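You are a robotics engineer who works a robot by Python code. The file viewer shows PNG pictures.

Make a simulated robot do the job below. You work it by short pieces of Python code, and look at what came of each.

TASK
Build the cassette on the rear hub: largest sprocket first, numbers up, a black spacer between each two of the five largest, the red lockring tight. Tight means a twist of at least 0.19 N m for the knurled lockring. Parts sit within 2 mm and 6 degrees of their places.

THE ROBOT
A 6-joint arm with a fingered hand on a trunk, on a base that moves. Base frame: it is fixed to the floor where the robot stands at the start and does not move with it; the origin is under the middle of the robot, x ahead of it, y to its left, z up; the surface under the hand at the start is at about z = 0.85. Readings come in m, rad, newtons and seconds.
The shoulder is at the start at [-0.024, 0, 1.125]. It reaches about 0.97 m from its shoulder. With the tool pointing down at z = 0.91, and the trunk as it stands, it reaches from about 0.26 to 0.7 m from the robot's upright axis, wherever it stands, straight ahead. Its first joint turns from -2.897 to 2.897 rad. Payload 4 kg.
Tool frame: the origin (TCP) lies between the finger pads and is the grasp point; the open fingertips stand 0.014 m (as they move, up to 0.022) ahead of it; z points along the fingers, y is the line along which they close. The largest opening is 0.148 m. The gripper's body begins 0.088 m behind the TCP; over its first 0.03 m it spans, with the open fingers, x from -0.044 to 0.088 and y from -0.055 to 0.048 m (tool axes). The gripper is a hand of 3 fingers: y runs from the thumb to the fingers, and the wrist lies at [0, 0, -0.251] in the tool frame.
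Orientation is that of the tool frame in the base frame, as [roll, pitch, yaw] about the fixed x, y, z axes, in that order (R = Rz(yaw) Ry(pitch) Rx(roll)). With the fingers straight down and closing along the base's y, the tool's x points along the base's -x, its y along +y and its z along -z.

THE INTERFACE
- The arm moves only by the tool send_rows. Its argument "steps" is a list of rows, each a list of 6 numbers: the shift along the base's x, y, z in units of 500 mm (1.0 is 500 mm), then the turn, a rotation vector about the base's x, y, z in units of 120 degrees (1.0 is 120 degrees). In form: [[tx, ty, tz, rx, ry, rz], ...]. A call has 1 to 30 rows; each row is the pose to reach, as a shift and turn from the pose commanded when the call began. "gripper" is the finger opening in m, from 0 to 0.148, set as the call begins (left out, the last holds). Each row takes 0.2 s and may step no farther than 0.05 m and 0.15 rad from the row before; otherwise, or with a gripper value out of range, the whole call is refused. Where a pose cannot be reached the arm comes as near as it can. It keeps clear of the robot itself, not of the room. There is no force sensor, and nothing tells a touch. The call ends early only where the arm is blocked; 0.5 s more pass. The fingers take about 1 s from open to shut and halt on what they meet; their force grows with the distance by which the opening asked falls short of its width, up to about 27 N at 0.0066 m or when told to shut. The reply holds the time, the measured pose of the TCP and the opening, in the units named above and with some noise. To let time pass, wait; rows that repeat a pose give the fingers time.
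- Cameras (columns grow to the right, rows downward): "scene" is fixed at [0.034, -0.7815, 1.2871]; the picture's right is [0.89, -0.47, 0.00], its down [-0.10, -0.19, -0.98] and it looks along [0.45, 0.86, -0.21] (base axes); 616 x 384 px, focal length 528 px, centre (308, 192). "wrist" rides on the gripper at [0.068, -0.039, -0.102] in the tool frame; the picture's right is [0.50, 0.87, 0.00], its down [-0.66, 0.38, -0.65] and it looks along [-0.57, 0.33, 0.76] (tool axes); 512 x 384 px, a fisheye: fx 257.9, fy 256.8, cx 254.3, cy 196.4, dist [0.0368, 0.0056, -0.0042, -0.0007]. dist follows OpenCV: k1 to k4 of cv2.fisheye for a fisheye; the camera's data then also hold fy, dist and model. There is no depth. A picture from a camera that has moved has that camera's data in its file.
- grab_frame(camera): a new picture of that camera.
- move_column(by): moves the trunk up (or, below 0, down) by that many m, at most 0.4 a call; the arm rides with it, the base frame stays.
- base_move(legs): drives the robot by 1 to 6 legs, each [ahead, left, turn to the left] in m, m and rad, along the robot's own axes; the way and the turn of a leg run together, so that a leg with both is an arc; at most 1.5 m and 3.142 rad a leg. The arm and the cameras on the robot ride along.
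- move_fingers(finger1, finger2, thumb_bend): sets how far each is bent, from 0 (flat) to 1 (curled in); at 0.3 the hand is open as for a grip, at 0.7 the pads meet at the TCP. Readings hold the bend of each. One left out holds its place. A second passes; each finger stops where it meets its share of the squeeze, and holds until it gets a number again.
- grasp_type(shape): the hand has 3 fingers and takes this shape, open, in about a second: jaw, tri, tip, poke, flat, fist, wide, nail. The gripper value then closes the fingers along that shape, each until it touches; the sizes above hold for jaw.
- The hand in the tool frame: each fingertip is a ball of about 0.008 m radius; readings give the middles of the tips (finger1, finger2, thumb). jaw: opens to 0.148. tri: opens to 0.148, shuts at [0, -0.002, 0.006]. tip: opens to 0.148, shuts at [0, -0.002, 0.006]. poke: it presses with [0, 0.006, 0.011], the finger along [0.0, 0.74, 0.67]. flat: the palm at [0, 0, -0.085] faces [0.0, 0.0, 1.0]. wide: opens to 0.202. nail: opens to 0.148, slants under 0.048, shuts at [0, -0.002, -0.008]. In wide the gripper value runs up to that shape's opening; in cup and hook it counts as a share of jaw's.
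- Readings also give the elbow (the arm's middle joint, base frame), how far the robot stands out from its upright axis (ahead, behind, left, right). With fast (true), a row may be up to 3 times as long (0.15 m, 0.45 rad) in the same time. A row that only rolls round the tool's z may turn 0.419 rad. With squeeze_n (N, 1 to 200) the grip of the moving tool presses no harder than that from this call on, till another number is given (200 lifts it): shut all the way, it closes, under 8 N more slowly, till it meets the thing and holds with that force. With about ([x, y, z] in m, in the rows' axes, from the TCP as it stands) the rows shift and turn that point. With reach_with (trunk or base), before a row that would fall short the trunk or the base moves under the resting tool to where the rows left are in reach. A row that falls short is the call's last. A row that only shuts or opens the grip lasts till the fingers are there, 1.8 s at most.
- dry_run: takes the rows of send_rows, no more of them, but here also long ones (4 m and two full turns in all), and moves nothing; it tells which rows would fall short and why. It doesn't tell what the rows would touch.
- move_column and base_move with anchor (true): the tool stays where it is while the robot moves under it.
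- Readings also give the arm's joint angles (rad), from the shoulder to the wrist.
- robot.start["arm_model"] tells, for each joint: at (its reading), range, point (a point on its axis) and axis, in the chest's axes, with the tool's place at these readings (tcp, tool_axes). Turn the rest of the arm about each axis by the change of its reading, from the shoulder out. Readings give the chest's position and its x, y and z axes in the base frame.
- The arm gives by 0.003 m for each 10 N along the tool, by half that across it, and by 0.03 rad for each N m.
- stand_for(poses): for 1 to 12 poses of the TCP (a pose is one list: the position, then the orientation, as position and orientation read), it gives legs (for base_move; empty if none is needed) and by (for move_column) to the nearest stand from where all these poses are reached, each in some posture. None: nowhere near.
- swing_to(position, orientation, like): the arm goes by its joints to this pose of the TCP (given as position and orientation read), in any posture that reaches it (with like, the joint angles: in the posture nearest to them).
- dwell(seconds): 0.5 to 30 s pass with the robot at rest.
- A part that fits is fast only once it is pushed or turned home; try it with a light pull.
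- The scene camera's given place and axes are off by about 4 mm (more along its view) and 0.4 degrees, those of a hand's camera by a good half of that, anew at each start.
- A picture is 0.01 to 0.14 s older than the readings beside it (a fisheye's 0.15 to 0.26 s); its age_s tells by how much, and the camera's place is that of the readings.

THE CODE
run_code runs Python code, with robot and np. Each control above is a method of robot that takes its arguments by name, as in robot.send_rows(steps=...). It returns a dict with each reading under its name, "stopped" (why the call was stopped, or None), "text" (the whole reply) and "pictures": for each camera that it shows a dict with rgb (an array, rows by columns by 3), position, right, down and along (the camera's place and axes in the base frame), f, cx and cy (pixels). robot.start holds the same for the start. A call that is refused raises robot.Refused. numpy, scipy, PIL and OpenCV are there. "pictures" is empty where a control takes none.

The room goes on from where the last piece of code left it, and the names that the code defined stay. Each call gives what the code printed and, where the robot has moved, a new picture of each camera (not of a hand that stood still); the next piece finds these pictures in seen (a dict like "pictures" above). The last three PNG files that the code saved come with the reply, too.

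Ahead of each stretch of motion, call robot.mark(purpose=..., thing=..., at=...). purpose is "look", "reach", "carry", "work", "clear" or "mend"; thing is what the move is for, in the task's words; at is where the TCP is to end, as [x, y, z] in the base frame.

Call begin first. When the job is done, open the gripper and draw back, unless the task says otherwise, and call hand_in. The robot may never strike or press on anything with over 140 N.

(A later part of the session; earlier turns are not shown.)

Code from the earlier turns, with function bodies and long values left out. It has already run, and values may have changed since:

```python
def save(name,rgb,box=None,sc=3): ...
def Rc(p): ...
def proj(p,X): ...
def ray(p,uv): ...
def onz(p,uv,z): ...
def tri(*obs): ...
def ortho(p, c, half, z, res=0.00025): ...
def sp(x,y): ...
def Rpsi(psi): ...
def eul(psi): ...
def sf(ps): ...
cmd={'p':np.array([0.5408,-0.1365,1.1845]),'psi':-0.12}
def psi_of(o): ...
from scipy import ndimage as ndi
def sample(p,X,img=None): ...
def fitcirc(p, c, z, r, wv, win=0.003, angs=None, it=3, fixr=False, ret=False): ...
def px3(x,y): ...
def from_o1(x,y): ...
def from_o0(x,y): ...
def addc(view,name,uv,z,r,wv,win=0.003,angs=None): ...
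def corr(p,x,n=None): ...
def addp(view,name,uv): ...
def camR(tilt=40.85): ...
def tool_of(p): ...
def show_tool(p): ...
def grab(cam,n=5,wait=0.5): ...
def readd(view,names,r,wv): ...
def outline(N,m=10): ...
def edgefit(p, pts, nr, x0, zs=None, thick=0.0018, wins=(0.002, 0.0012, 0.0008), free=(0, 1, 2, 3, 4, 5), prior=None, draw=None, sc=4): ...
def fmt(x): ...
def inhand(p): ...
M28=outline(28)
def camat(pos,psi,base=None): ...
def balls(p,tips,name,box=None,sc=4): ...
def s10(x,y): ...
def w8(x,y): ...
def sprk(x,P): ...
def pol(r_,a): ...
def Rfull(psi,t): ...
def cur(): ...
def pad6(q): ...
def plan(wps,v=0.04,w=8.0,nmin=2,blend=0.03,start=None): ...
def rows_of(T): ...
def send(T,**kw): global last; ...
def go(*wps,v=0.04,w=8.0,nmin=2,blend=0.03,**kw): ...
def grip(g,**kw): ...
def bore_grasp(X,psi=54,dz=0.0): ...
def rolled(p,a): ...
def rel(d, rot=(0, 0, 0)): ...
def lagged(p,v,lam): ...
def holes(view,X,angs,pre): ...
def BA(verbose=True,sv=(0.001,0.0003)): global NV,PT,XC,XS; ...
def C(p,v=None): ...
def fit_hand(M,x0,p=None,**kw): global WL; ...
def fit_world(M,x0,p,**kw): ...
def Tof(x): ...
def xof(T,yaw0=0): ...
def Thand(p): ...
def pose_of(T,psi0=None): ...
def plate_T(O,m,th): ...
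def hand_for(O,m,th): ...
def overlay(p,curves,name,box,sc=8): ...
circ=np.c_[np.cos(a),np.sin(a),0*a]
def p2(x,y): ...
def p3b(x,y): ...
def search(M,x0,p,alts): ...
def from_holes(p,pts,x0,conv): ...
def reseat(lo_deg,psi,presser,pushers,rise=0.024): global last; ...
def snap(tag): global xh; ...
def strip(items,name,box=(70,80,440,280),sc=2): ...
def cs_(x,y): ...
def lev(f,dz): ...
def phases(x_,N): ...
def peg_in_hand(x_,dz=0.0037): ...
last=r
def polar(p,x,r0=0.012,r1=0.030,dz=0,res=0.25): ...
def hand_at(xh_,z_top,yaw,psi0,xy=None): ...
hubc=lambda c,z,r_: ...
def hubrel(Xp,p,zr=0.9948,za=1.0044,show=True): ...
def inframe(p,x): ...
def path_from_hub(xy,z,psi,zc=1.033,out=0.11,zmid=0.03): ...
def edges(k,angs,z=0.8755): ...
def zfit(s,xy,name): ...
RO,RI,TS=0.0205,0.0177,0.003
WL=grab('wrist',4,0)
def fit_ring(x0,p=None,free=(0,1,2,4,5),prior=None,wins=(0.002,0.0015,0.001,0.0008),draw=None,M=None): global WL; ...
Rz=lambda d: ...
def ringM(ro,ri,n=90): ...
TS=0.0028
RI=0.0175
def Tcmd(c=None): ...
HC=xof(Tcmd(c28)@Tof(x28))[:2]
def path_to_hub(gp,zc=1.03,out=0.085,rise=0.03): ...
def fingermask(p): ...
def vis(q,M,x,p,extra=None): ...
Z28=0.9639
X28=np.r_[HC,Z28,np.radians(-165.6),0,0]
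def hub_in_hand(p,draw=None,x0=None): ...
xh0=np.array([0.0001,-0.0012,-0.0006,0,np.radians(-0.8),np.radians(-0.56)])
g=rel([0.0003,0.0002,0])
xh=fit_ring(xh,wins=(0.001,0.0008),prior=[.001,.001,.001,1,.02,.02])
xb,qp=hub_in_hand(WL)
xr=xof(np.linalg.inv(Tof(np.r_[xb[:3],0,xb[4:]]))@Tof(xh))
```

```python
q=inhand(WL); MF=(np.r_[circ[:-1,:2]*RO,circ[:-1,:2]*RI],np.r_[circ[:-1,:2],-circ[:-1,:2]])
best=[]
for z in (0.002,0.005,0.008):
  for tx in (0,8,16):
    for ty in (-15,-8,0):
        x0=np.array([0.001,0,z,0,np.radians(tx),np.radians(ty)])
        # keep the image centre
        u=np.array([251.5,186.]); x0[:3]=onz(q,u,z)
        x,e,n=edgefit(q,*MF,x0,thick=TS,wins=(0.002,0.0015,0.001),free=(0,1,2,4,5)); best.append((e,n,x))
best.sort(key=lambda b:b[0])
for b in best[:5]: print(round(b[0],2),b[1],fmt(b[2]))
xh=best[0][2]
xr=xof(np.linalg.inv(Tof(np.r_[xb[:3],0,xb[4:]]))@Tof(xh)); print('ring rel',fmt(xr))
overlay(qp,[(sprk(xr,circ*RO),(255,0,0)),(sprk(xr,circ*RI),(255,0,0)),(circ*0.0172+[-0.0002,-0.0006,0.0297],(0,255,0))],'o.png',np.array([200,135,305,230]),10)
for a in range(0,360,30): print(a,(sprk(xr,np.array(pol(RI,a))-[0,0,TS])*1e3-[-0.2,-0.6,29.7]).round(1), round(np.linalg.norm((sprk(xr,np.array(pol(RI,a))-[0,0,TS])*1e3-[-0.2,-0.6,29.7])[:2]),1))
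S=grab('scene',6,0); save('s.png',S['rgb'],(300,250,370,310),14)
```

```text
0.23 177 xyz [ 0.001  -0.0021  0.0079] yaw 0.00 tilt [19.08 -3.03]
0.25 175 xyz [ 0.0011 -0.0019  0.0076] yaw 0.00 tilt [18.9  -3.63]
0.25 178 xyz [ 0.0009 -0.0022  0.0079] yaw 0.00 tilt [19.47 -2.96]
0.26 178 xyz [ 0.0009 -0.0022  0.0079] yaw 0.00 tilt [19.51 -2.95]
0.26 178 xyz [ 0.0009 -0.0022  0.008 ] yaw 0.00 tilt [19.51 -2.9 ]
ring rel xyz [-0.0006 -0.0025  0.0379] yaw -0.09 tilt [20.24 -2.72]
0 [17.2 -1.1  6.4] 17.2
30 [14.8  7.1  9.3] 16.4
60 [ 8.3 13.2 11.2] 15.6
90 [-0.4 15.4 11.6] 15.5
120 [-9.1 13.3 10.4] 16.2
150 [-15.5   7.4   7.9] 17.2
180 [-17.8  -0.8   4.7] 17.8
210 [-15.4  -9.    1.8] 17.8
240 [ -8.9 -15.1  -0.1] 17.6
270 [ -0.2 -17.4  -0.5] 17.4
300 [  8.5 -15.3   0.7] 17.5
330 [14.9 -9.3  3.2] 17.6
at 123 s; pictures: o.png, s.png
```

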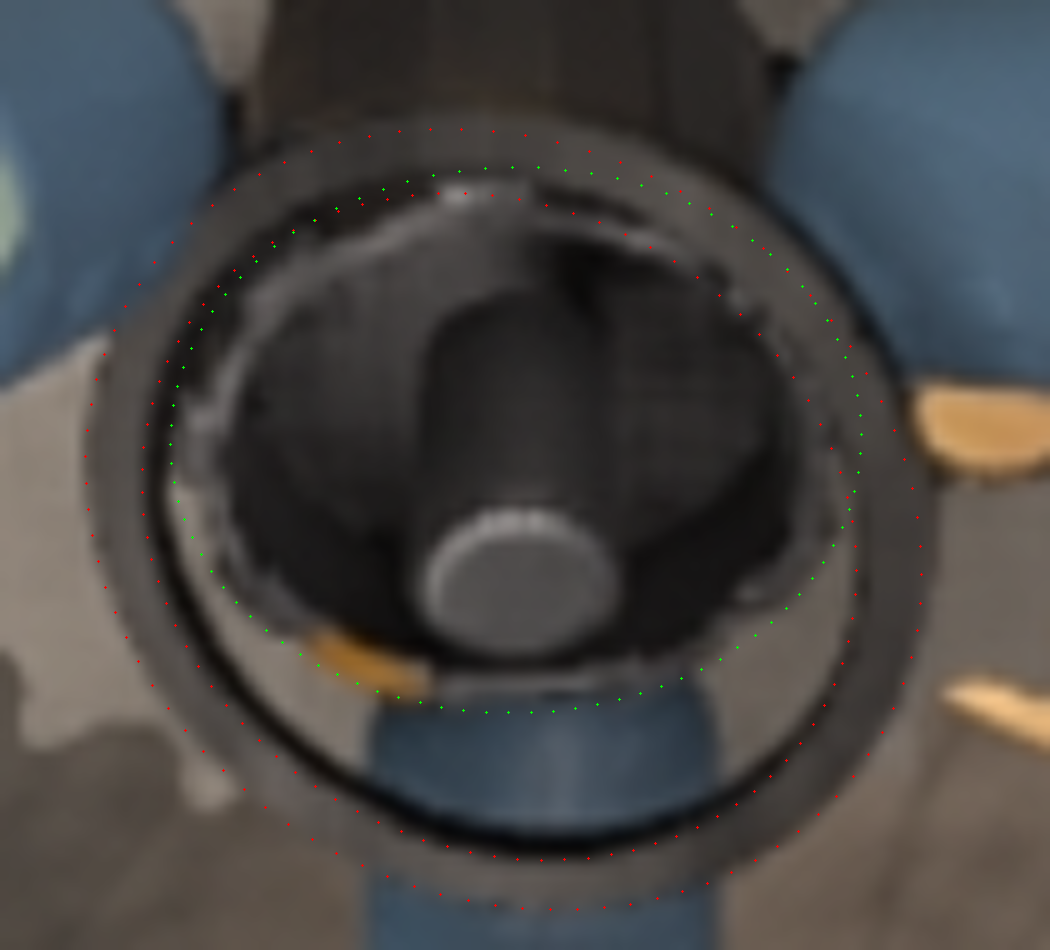

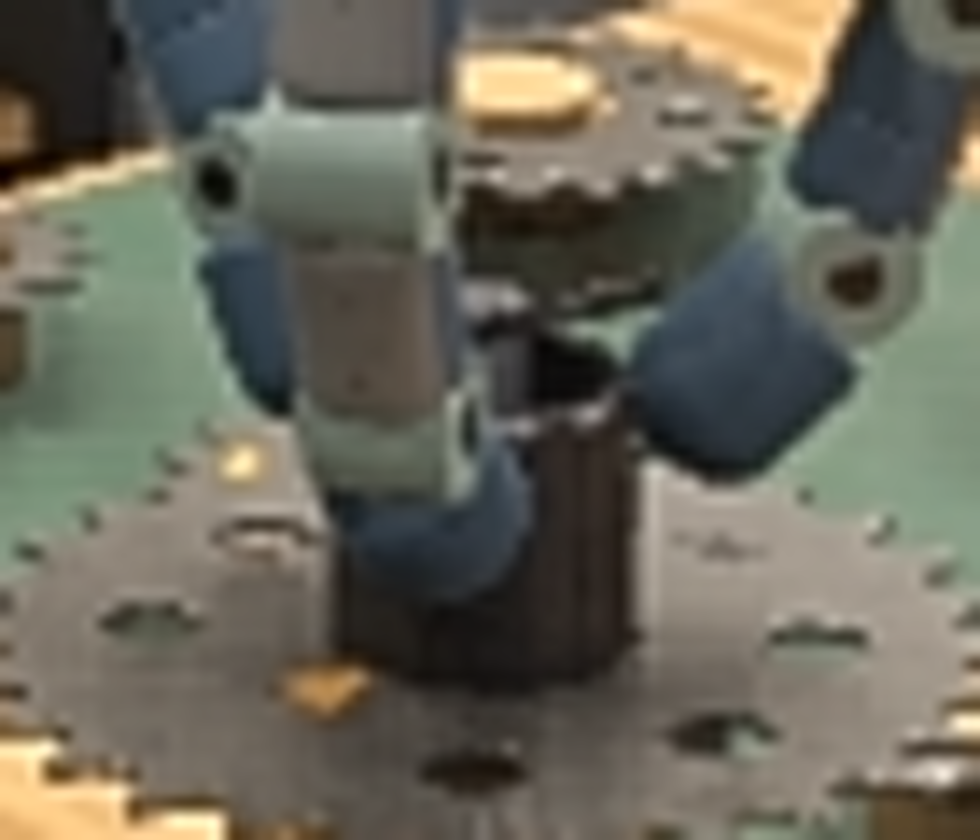

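```python
robot.mark(purpose='mend',thing='black spacer',at=[float(v) for v in cmd['p']])
send([cur()]*3,gripper=0.044,squeeze_n=4)
WL=grab('wrist',4,0); save('w.png',WL['rgb'],(195,105,315,230),8)
S=grab('scene',6,0); save('s.png',S['rgb'],(300,250,370,310),14)
```

```text
t 123.9 n 3 cmd [   0.4278   -0.1189    0.994  -166.       -0.658    -0.7425] | pos [0.4272, -0.1191, 0.9955] psi -166.02 w 0.0443 q7 1.232
  tip r [29.7 30.5 29.2] z [5.6 5.6 6.6] [0.59, 0.58, 0.58]
at 124 s; pictures: scene, wrist, w.png, s.png
```

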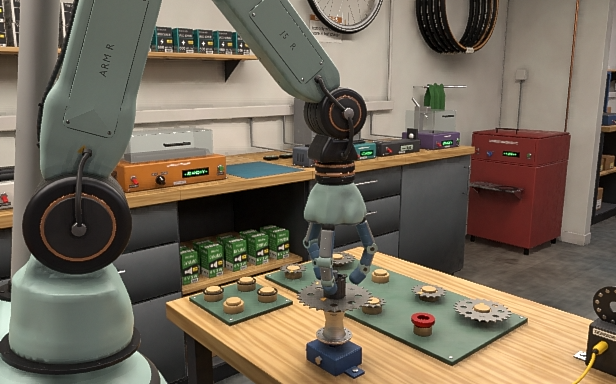

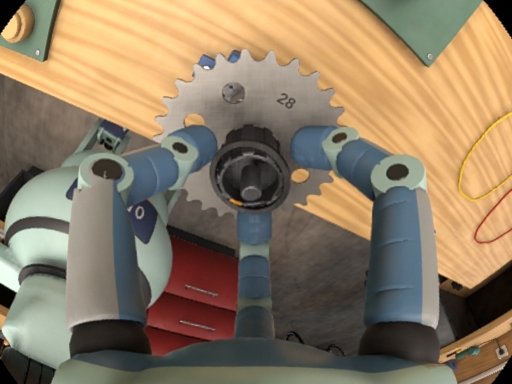

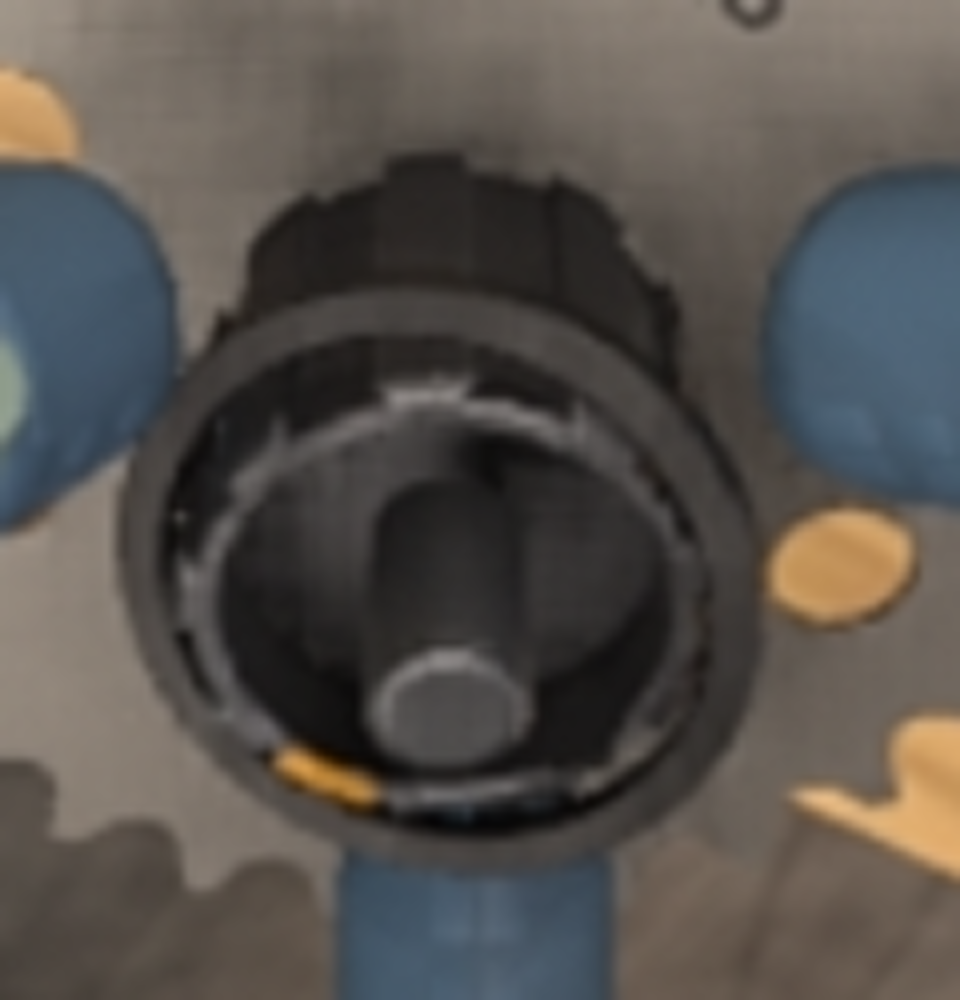

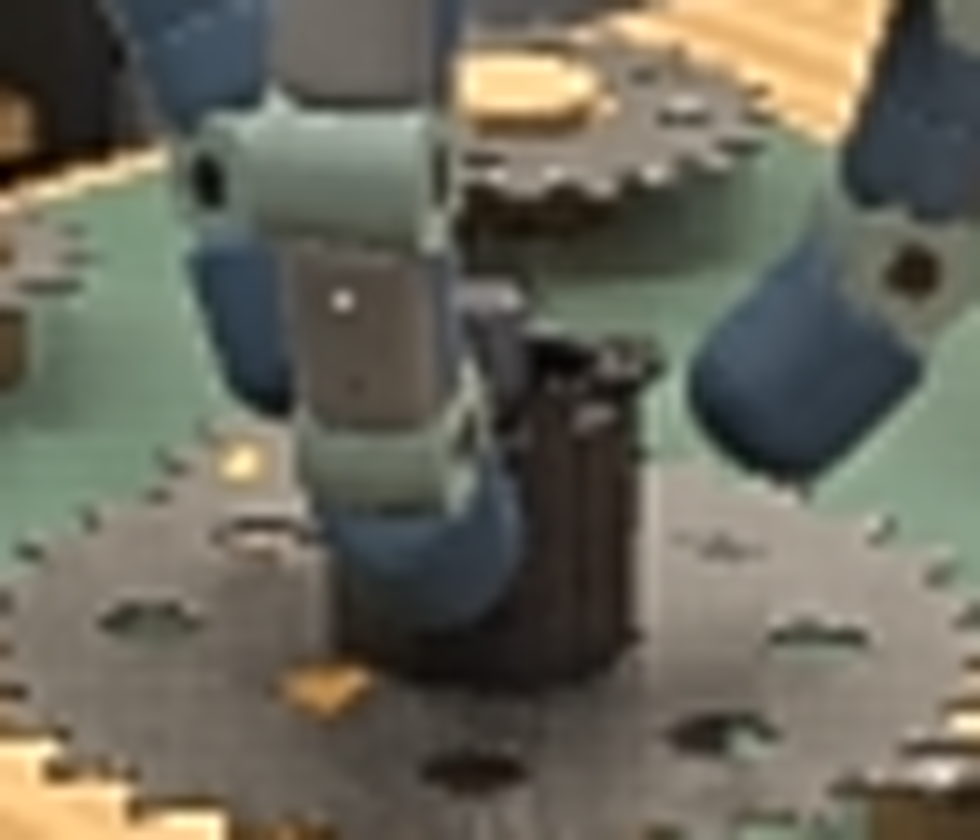

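```python
def ring_search(u,zs=(-0.002,0.001,0.004),txs=(0,8,16),tys=(-8,0,8),box=(200,125,305,225)):
    global xh,xb,qp,xr
    q=inhand(WL); best=[]
    for z in zs:
      for tx in txs:
        for ty in tys:
            x0=np.array([0,0,z,0,np.radians(tx),np.radians(ty)]); x0[:3]=onz(q,np.array(u,float),z)
            x,e,n=edgefit(q,*MF,x0,thick=TS,wins=(0.002,0.0015,0.001),free=(0,1,2,4,5)); best.append((e,n,x))
    best.sort(key=lambda b:b[0])
    for b in best[:3]: print(round(b[0],2),b[1],fmt(b[2]))
    xh=best[0][2]; xb,qp=hub_in_hand(WL)
    xr=xof(np.linalg.inv(Tof(np.r_[xb[:3],0,xb[4:]]))@Tof(xh)); print('ring rel',fmt(xr))
    overlay(qp,[(sprk(xr,circ*RO),(255,0,0)),(sprk(xr,circ*RI),(255,0,0)),(circ*0.0172+[-0.0002,-0.0006,0.0297],(0,255,0))],'o.png',np.array(box),10)
    for a in range(0,360,45):
        P=sprk(xr,np.array(pol(RI,a))-[0,0,TS])*1e3-[-0.2,-0.6,29.7]; print(a,P.round(1),round(np.linalg.norm(P[:2]),1))
ring_search([250,177])
```

```text
0.31 178 xyz [ 0.0005 -0.0026  0.0015] yaw 0.00 tilt [15.8   0.09]
0.31 178 xyz [ 0.0005 -0.0027  0.0015] yaw 0.00 tilt [15.77  0.17]
0.35 158 xyz [-0.0022 -0.0029  0.0022] yaw 0.00 tilt [15.19 -8.88]
  28T in hand xyz [ 0.0022 -0.0005 -0.0299] yaw 0.48 tilt [-1.16 -0.48] 0.25 210
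  rim [ 0.39 -0.47] 14.2 0.12 axle [-0.45 -0.96] 4.55 0.16
ring rel xyz [-0.0014 -0.0028  0.0314] yaw -0.07 tilt [16.96  0.55]
0 [16.3 -1.4 -1.2] 16.4
45 [11.2 10.5  2.5] 15.3
90 [-1.2 15.4  4.1] 15.4
135 [-13.5  10.5   2.7] 17.1
180 [-18.7  -1.4  -0.9] 18.8
225 [-13.6 -13.2  -4.5] 19.0
270 [ -1.2 -18.1  -6.1] 18.1
315 [ 11.1 -13.2  -4.8] 17.3
at 124 s; pictures: o.png
```

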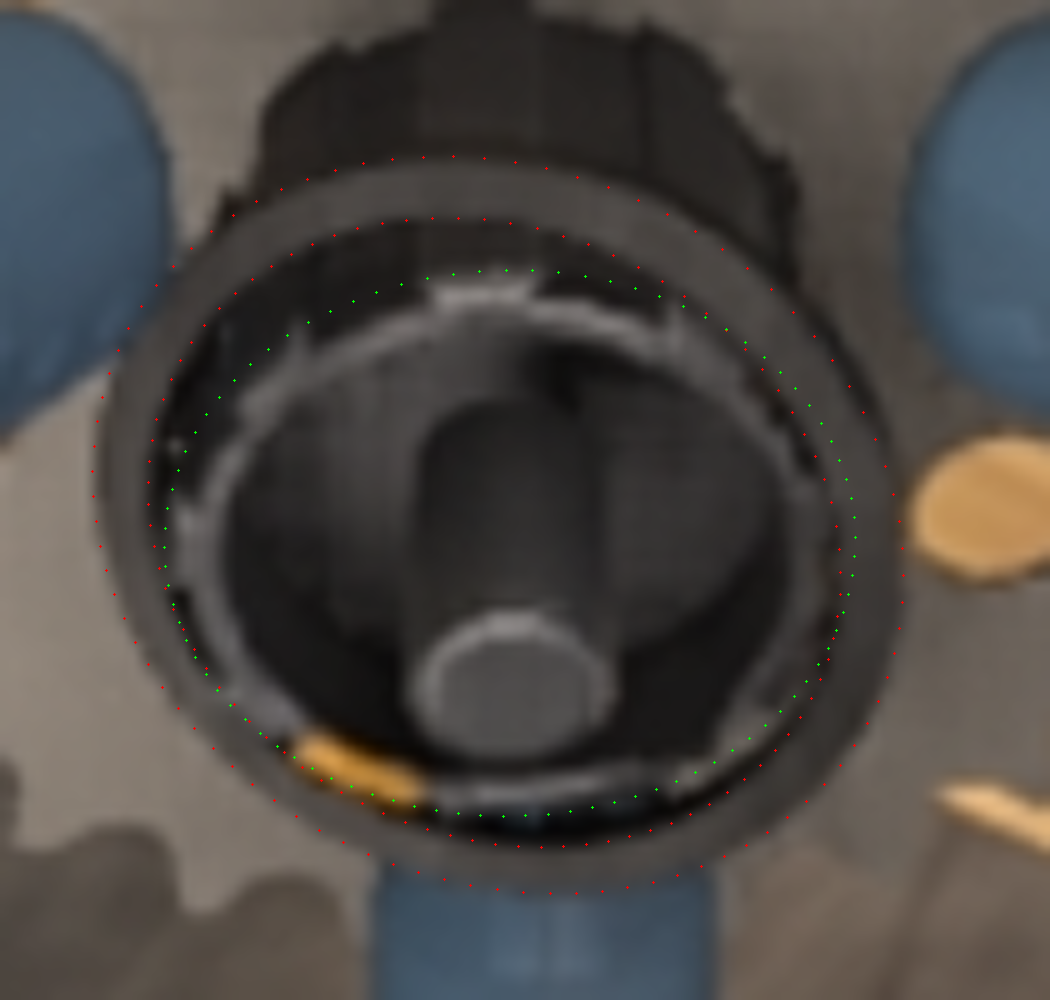

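```python
r=robot.move_fingers(thumb_bend=0.605); print(r['fingertips'],r['bend'])
g=cur()
send([g+[0,0,z,0,0,0] for z in (0.001,0.002,0.003,0.0036,0.0036)])
WL=grab('wrist',4,0); save('w.png',WL['rgb'],(195,105,315,230),8)
S=grab('scene',6,0); save('s.png',S['rgb'],(300,250,370,310),14)
```

```text
[[0.0258, 0.0145, 0.0055], [-0.0267, 0.0147, 0.0056], [0.0001, -0.0261, 0.0057]] [0.58, 0.58, 0.6]
t 126.3 n 5 cmd [   0.4278   -0.1189    0.9976 -166.       -0.658    -0.7425] | pos [0.4272, -0.1198, 0.998] psi -166.13 w 0.0341 q7 1.232
  tip r [29.6 30.5 27.2] z [5.5 5.6 5.9] [0.58, 0.58, 0.6]
at 126 s; pictures: scene, wrist, w.png, s.png
```

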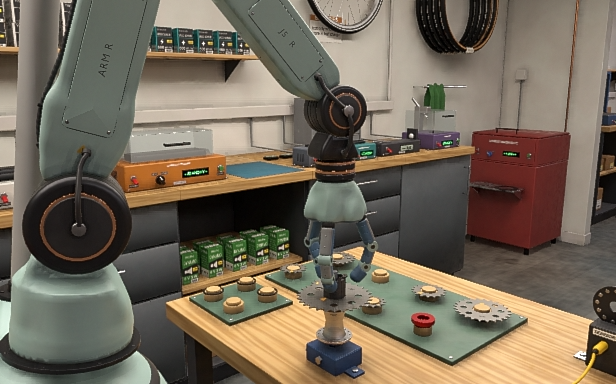

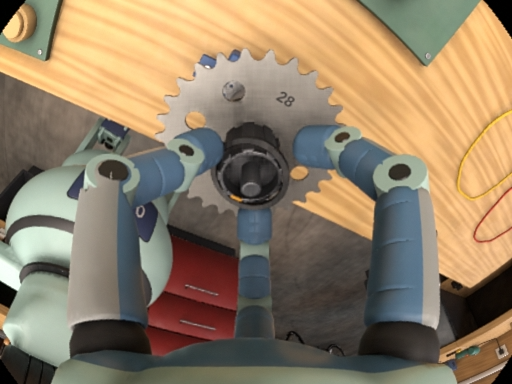

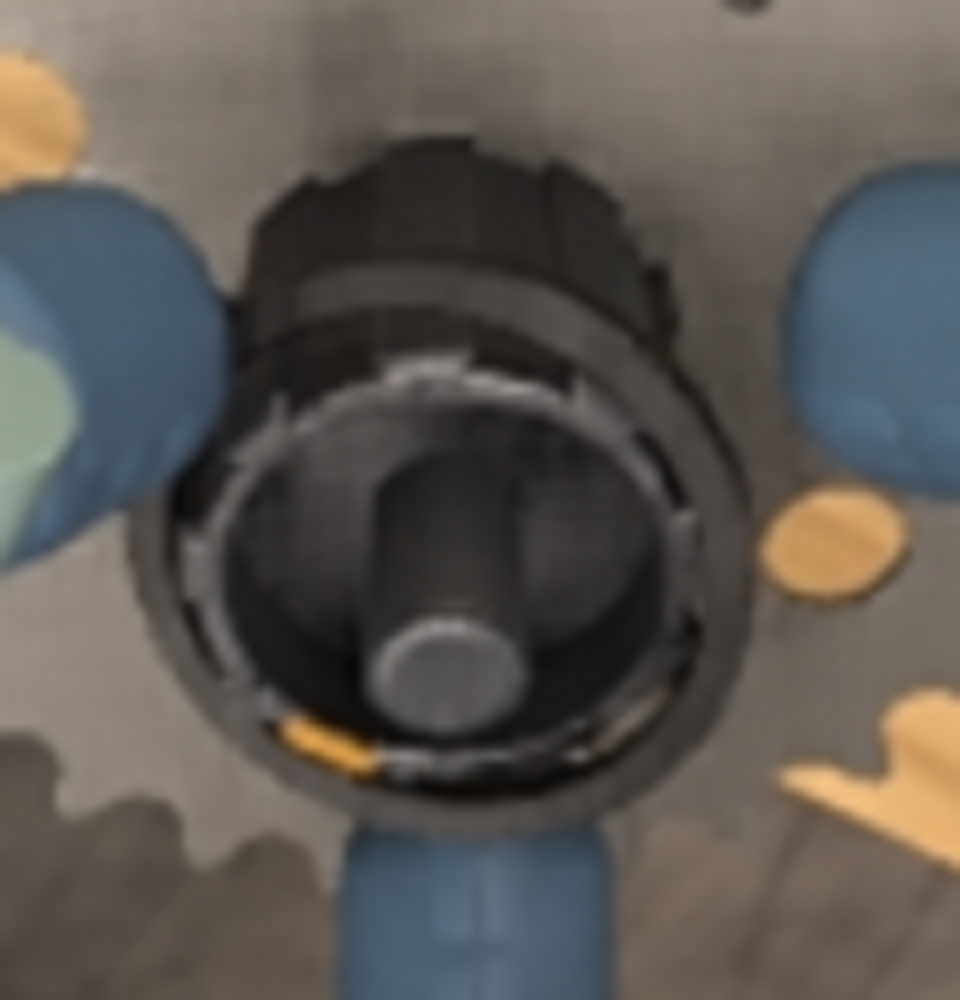

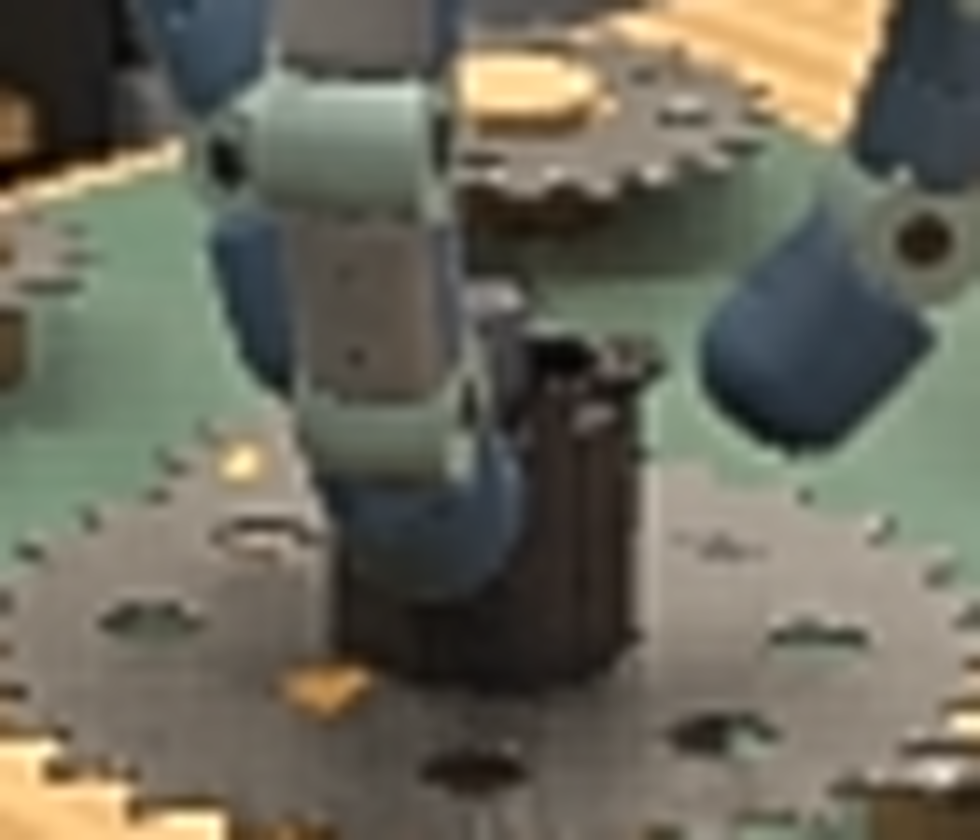

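```python
xb,qp=hub_in_hand(WL)
best=[]
for z in (0.028,0.030,0.032):
  for tx in (10,16,22):
    for ty in (-4,4):
        x0=np.array([0,0,z,0,np.radians(tx),np.radians(ty)]); x0[:3]=onz(qp,np.array([250.,174]),z)
        x,e,n=edgefit(qp,*vis(qp,MF,x0,WL),x0,thick=TS,wins=(0.002,0.0015,0.001),free=(0,1,2,4,5)); best.append((e,n,x))
best.sort(key=lambda b:b[0])
for b in best[:6]: print(round(b[0],2),b[1],fmt(b[2]))
xr=best[0][2]
tips=np.array(last['fingertips'])*[-1,1,-1]
Tb=np.linalg.inv(Tof(np.r_[xb[:3],0,xb[4:]])); tp=tips@Tb[:3,:3].T+Tb[:3,3]; print('tips rel rim',((tp-[0,0,0.0297])*1e3).round(1))
def ballc(q,c,r=0.008):
    d=c-q['position']; d/=np.linalg.norm(d); a=np.cross(d,[0,0,1]); a/=np.linalg.norm(a); b=np.cross(d,a); return c+r*(circ[:,:1]*a+circ[:,1:2]*b)
overlay(qp,[(sprk(xr,circ*RO),(255,0,0)),(sprk(xr,circ*RI),(255,0,0)),(circ*0.0172+[-0.0002,-0.0006,0.0297],(0,255,0))]+[(ballc(qp,t),(255,255,0)) for t in tp],'o.png',np.array([180,115,330,240]),7)
```

```text
28T in hand xyz [ 0.0024 -0.0006 -0.0331] yaw 0.46 tilt [-1.21 -0.45] 0.27 209
  rim [ 0.16 -0.56] 14.13 0.07 axle [-0.57 -0.86] 4.51 0.12
0.28 147 xyz [-0.0016 -0.0029  0.0313] yaw 0.00 tilt [17.27  0.99]
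0.38 144 xyz [-0.0018 -0.003   0.0316] yaw 0.00 tilt [16.88  1.5 ]
0.38 142 xyz [-0.0018 -0.0031  0.0317] yaw 0.00 tilt [16.93  1.62]
0.38 139 xyz [-0.0019 -0.0032  0.0319] yaw 0.00 tilt [16.91  1.87]
0.38 142 xyz [-0.0017 -0.0029  0.0315] yaw 0.00 tilt [16.87  1.35]
0.39 142 xyz [-0.0018 -0.003   0.0316] yaw 0.00 tilt [16.89  1.63]
tips rel rim [[-28.   14.5  -1.6]
 [ 24.5  14.7  -2.1]
 [ -2.3 -27.2  -3.1]]
at 126 s; pictures: o.png
```

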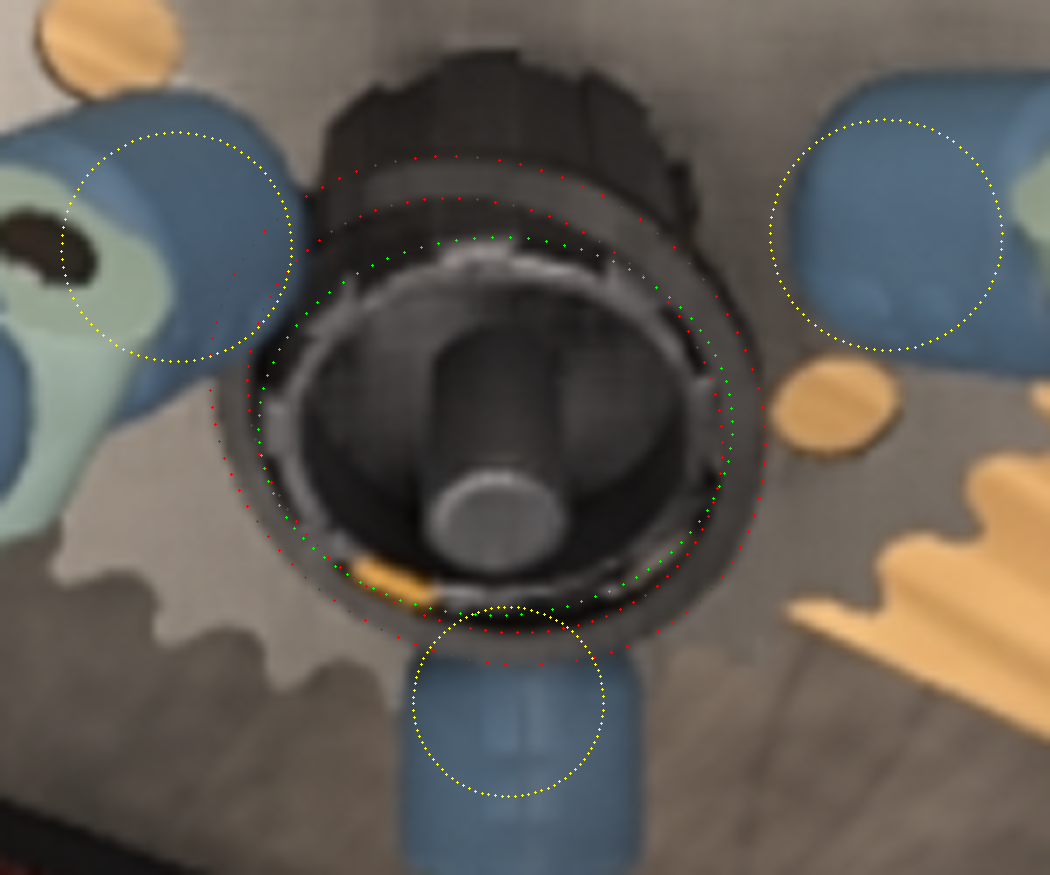

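```python
g=rel([0.0018,0,-0.0095]); c=cur()
robot.mark(purpose='mend',thing='black spacer',at=[float(v) for v in g[:3]])
send([c,c+(g-c)*.3,c+(g-c)*.75,g,g],gripper=0.049,squeeze_n=4)
r=robot.move_fingers(thumb_bend=0.612); print(r['fingertips'],r['bend']); last=r
WL=grab('wrist',4,0); save('w.png',WL['rgb'],(195,105,315,250),7)
S=grab('scene',6,0); save('s.png',S['rgb'],(300,250,370,310),14)
```

```text
t 127.6 n 5 cmd [   0.4262   -0.1194    0.988  -166.       -0.658    -0.7425] | pos [0.4275, -0.1207, 0.9878] psi -166.02 w 0.0489 q7 1.23
  tip r [31.8 31.9 33.2] z [5.9 6.3 6.1] [0.57, 0.57, 0.56]
[[0.0278, 0.0154, 0.0059], [-0.0277, 0.0159, 0.0063], [0.0001, -0.0281, 0.007]] [0.57, 0.57, 0.61]
at 129 s; pictures: scene, wrist, w.png, s.png
```

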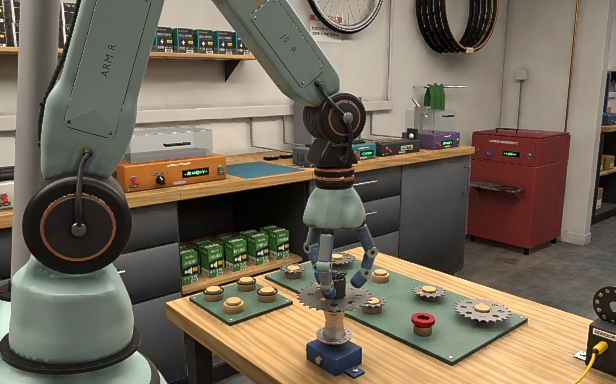

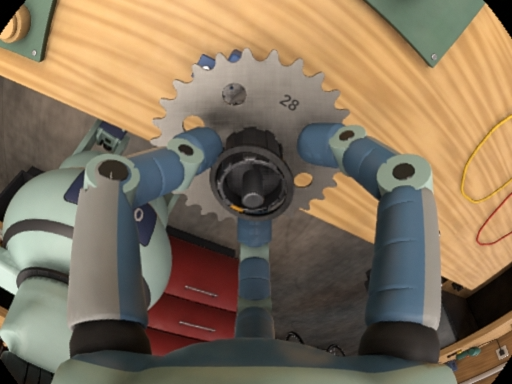

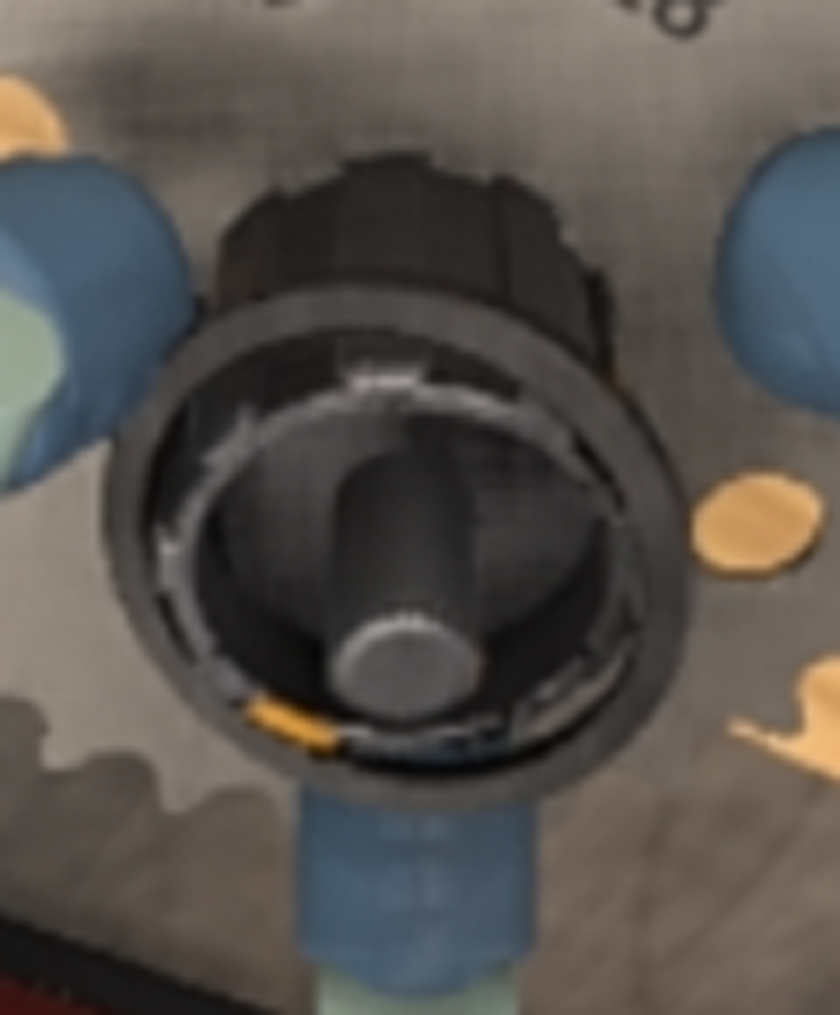

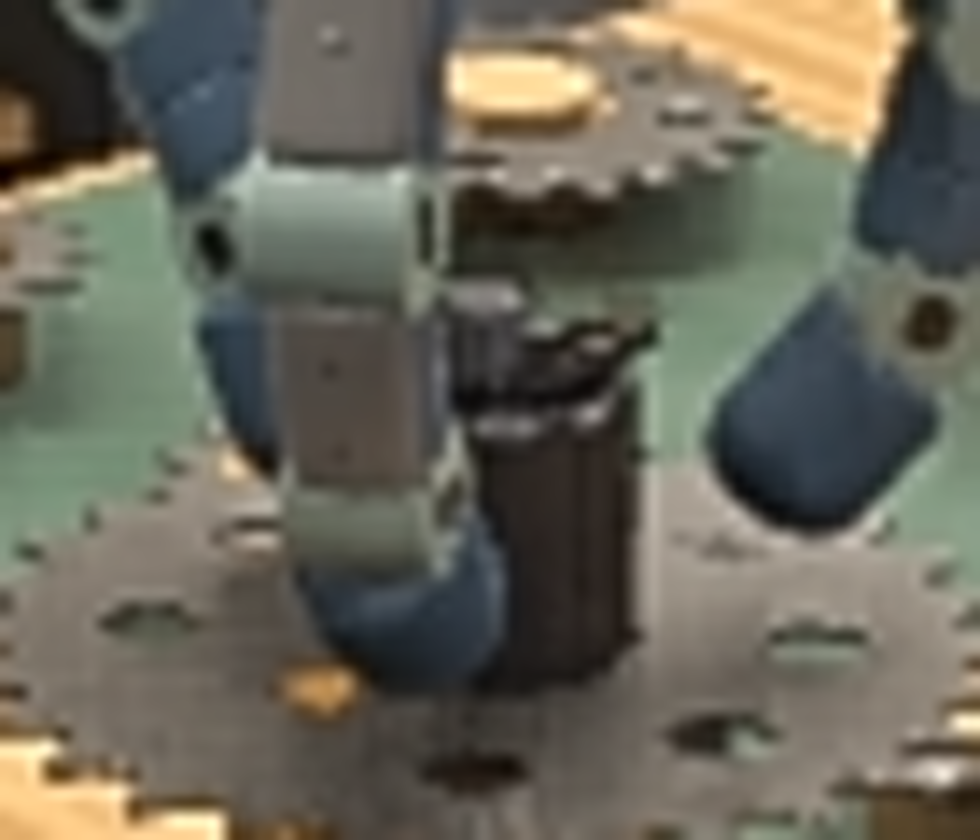

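```python
def ring_on_hub(u,zs=(0.028,0.030,0.032),txs=(5,13,21),tys=(-4,4),box=(195,115,315,235),sc=8):
    global xb,qp,xr
    xb,qp=hub_in_hand(WL); best=[]
    for z in zs:
      for tx in txs:
        for ty in tys:
            x0=np.array([0,0,z,0,np.radians(tx),np.radians(ty)]); x0[:3]=onz(qp,np.array(u,float),z)
            x,e,n=edgefit(qp,*vis(qp,MF,x0,WL),x0,thick=TS,wins=(0.002,0.0015,0.001),free=(0,1,2,4,5)); best.append((e,n,x))
    best.sort(key=lambda b:b[0])
    for b in best[:3]: print(round(b[0],2),b[1],fmt(b[2]))
    xr=best[0][2]
    tips=np.array(last['fingertips'])*[-1,1,-1]
    Tb=np.linalg.inv(Tof(np.r_[xb[:3],0,xb[4:]])); tp=tips@Tb[:3,:3].T+Tb[:3,3]; print('tips rel rim',((tp-[0,0,0.0297])*1e3).round(1).tolist())
    overlay(qp,[(sprk(xr,circ*RO),(255,0,0)),(sprk(xr,circ*RI),(255,0,0)),(circ*0.0172+[-0.0002,-0.0006,0.0297],(0,255,0))],'o.png',np.array(box),sc)
ring_on_hub([251,183])
g=cur()
send([g+[0,0,z,0,0,0] for z in (0.0012,0.0025,0.0038,0.005,0.005)])
WL=grab('wrist',4,0); ring_on_hub([251,182])
S=grab('scene',6,0); save('s.png',S['rgb'],(300,250,370,310),14)
```

```text
28T in hand xyz [ 0.0006 -0.0004 -0.0237] yaw 0.50 tilt [-1.21 -0.35] 0.23 203
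  rim [ 0.28 -0.53] 14.15 0.1 axle [-0.62 -0.89] 4.51 0.17
0.26 158 xyz [-0.0013 -0.0028  0.0314] yaw 0.00 tilt [17.73  1.87]
0.26 158 xyz [-0.0013 -0.0028  0.0315] yaw 0.00 tilt [17.7   1.93]
0.35 165 xyz [ 0.0045 -0.0006  0.0218] yaw 0.00 tilt [13.43 -4.38]
tips rel rim [[-28.3, 15.4, -11.4], [27.2, 15.9, -12.2], [-0.6, -28.1, -13.6]]
t 130.1 n 5 cmd [   0.4262   -0.1194    0.993  -166.       -0.658    -0.7425] | pos [0.4263, -0.119, 0.992] psi -166.02 w 0.0343 q7 1.234
  tip r [31.8 31.9 23.9] z [5.9 6.3 6.3] [0.57, 0.57, 0.61]
  28T in hand xyz [ 0.0001  0.0004 -0.0271] yaw 0.48 tilt [-1.22 -0.09] 0.26 203
  rim [ 0.12 -0.71] 14.38 0.1 axle [-0.65 -0.89] 4.52 0.11
0.44 113 xyz [0.0082 0.003  0.0157] yaw 0.00 tilt [ 29.82 -14.91]
0.45 132 xyz [0.0059 0.0002 0.0238] yaw 0.00 tilt [4.27 5.35]
0.47 110 xyz [-0.0032 -0.0039  0.0336] yaw 0.00 tilt [11.27  4.08]
tips rel rim [[-27.9, 14.5, -8.2], [27.6, 15.1, -8.6], [-0.4, -24.7, -9.5]]
at 130 s; pictures: scene, wrist, o.png, s.png
```

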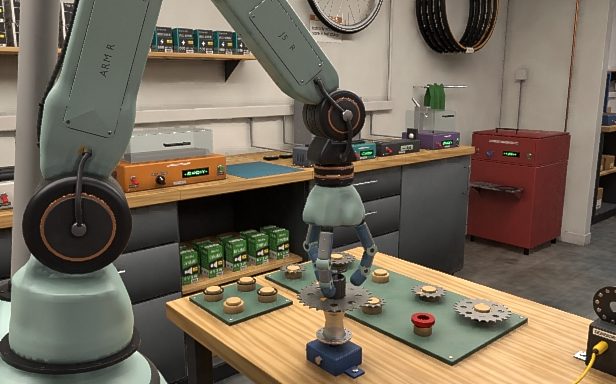

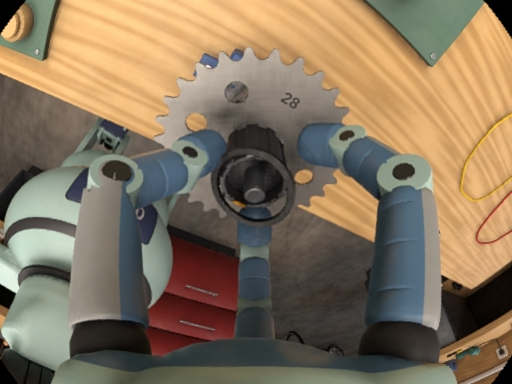

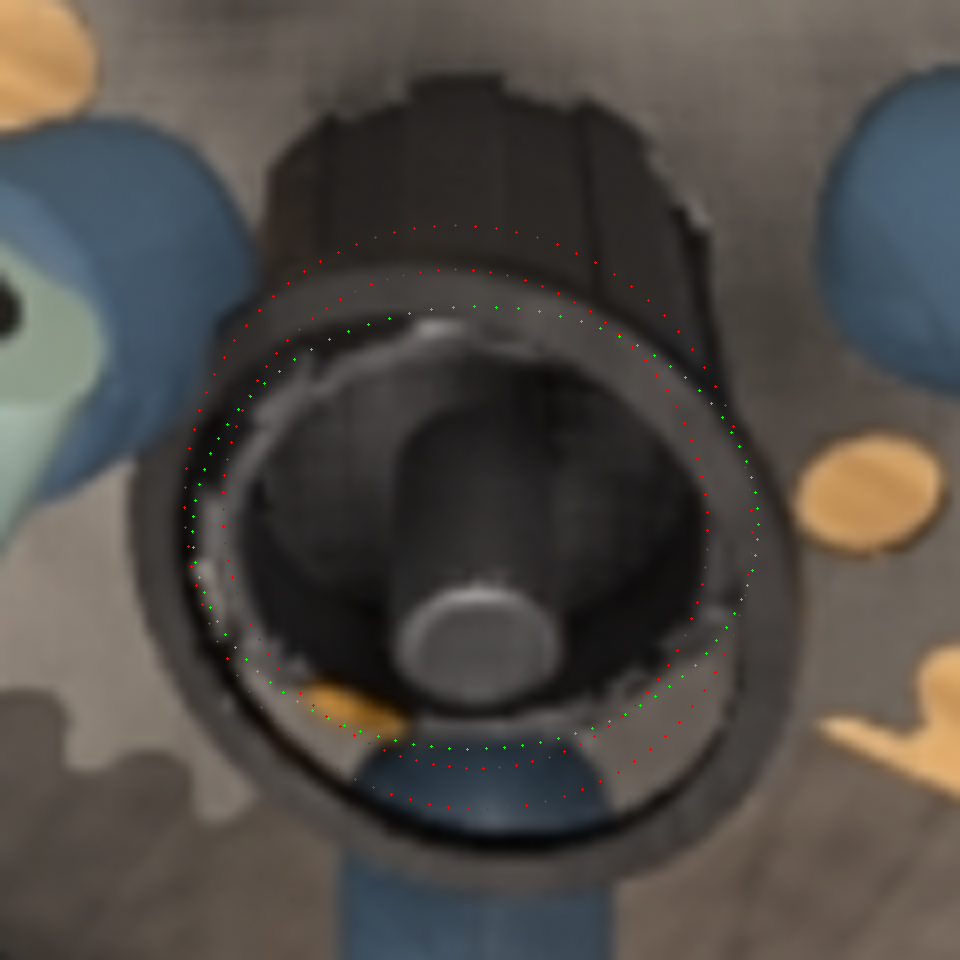

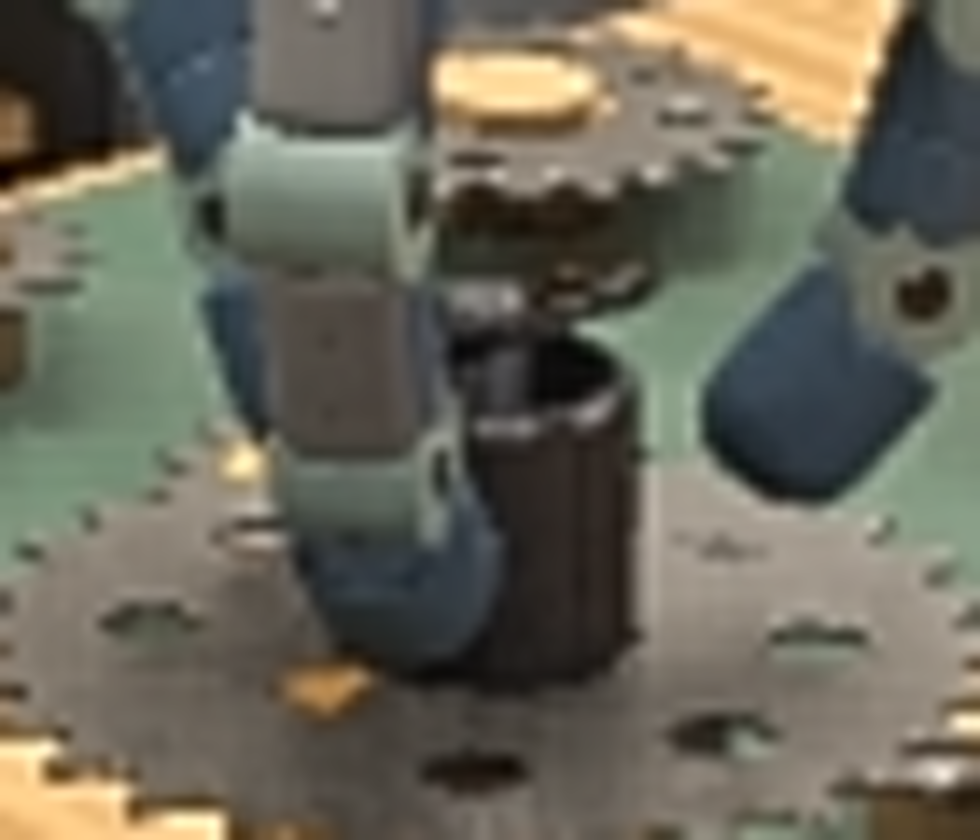

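```python
ring_on_hub([253,187],zs=(0.034,0.036,0.038),txs=(15,20,25),tys=(-2,5))
for a in range(0,360,45):
    P=sprk(xr,np.array(pol(RI,a))-[0,0,TS])*1e3-[-0.2,-0.6,29.7]; print(a,P.round(1),round(np.linalg.norm(P[:2]),1))
save('w.png',WL['rgb'],(200,130,310,235),9)
```

```text
28T in hand xyz [ 0.0001  0.0004 -0.0271] yaw 0.48 tilt [-1.22 -0.09] 0.26 203
  rim [ 0.12 -0.71] 14.38 0.1 axle [-0.65 -0.89] 4.52 0.11
0.3 147 xyz [ 0.0013 -0.0014  0.035 ] yaw 0.00 tilt [19.76 -0.08]
0.33 143 xyz [ 0.0012 -0.0014  0.0351] yaw 0.00 tilt [19.7  -0.02]
0.42 125 xyz [-0.0039 -0.0045  0.0385] yaw 0.00 tilt [27.22 -5.74]
tips rel rim [[-27.9, 14.5, -8.2], [27.6, 15.1, -8.6], [-0.4, -24.7, -9.5]]
0 [19.   0.2  2.7] 19.0
45 [13.8 11.8  6.9] 18.2
90 [ 1.5 16.7  8.6] 16.7
135 [-10.9  11.8   6.9] 16.1
180 [-16.    0.2   2.7] 16.0
225 [-10.9 -11.5  -1.5] 15.8
270 [  1.5 -16.3  -3.2] 16.4
315 [ 13.8 -11.5  -1.5] 18.0
at 130 s; pictures: o.png, w.png
```

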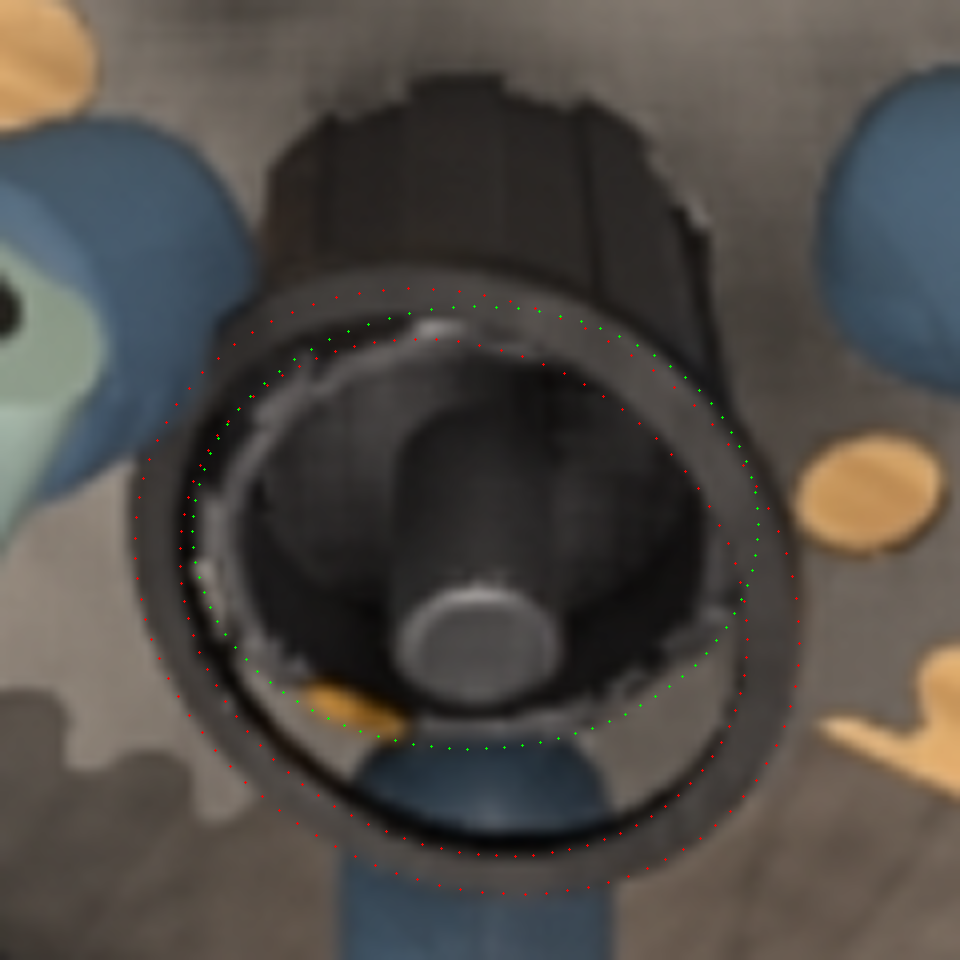

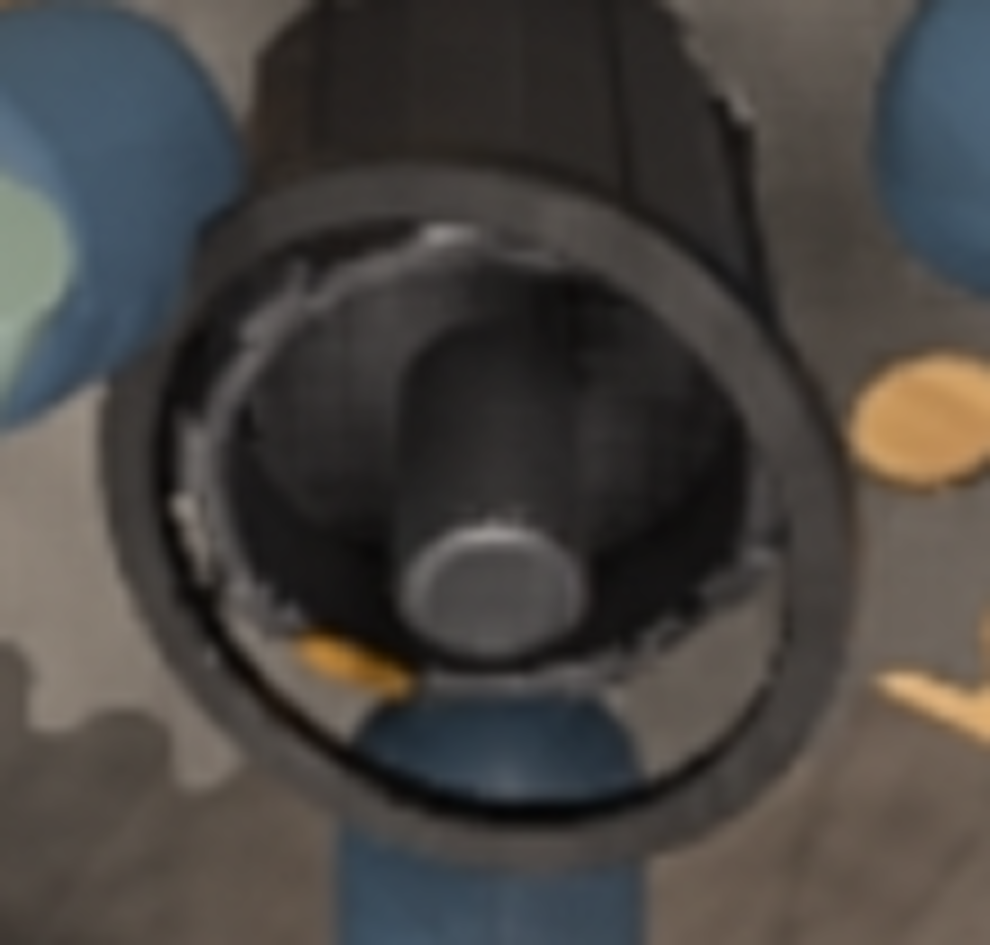

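```python
r=robot.move_fingers(thumb_bend=0.605); print(r['fingertips'],r['bend']); last=r
WL=grab('wrist',4,0); save('w.png',WL['rgb'],(195,105,315,235),8)
S=grab('scene',6,0); save('s.png',S['rgb'],(300,250,370,310),14)
```

```text
[[0.0278, 0.0154, 0.0059], [-0.0277, 0.0159, 0.0063], [0.0004, -0.027, 0.0049]] [0.57, 0.57, 0.59]
at 131 s; pictures: scene, wrist, w.png, s.png
```

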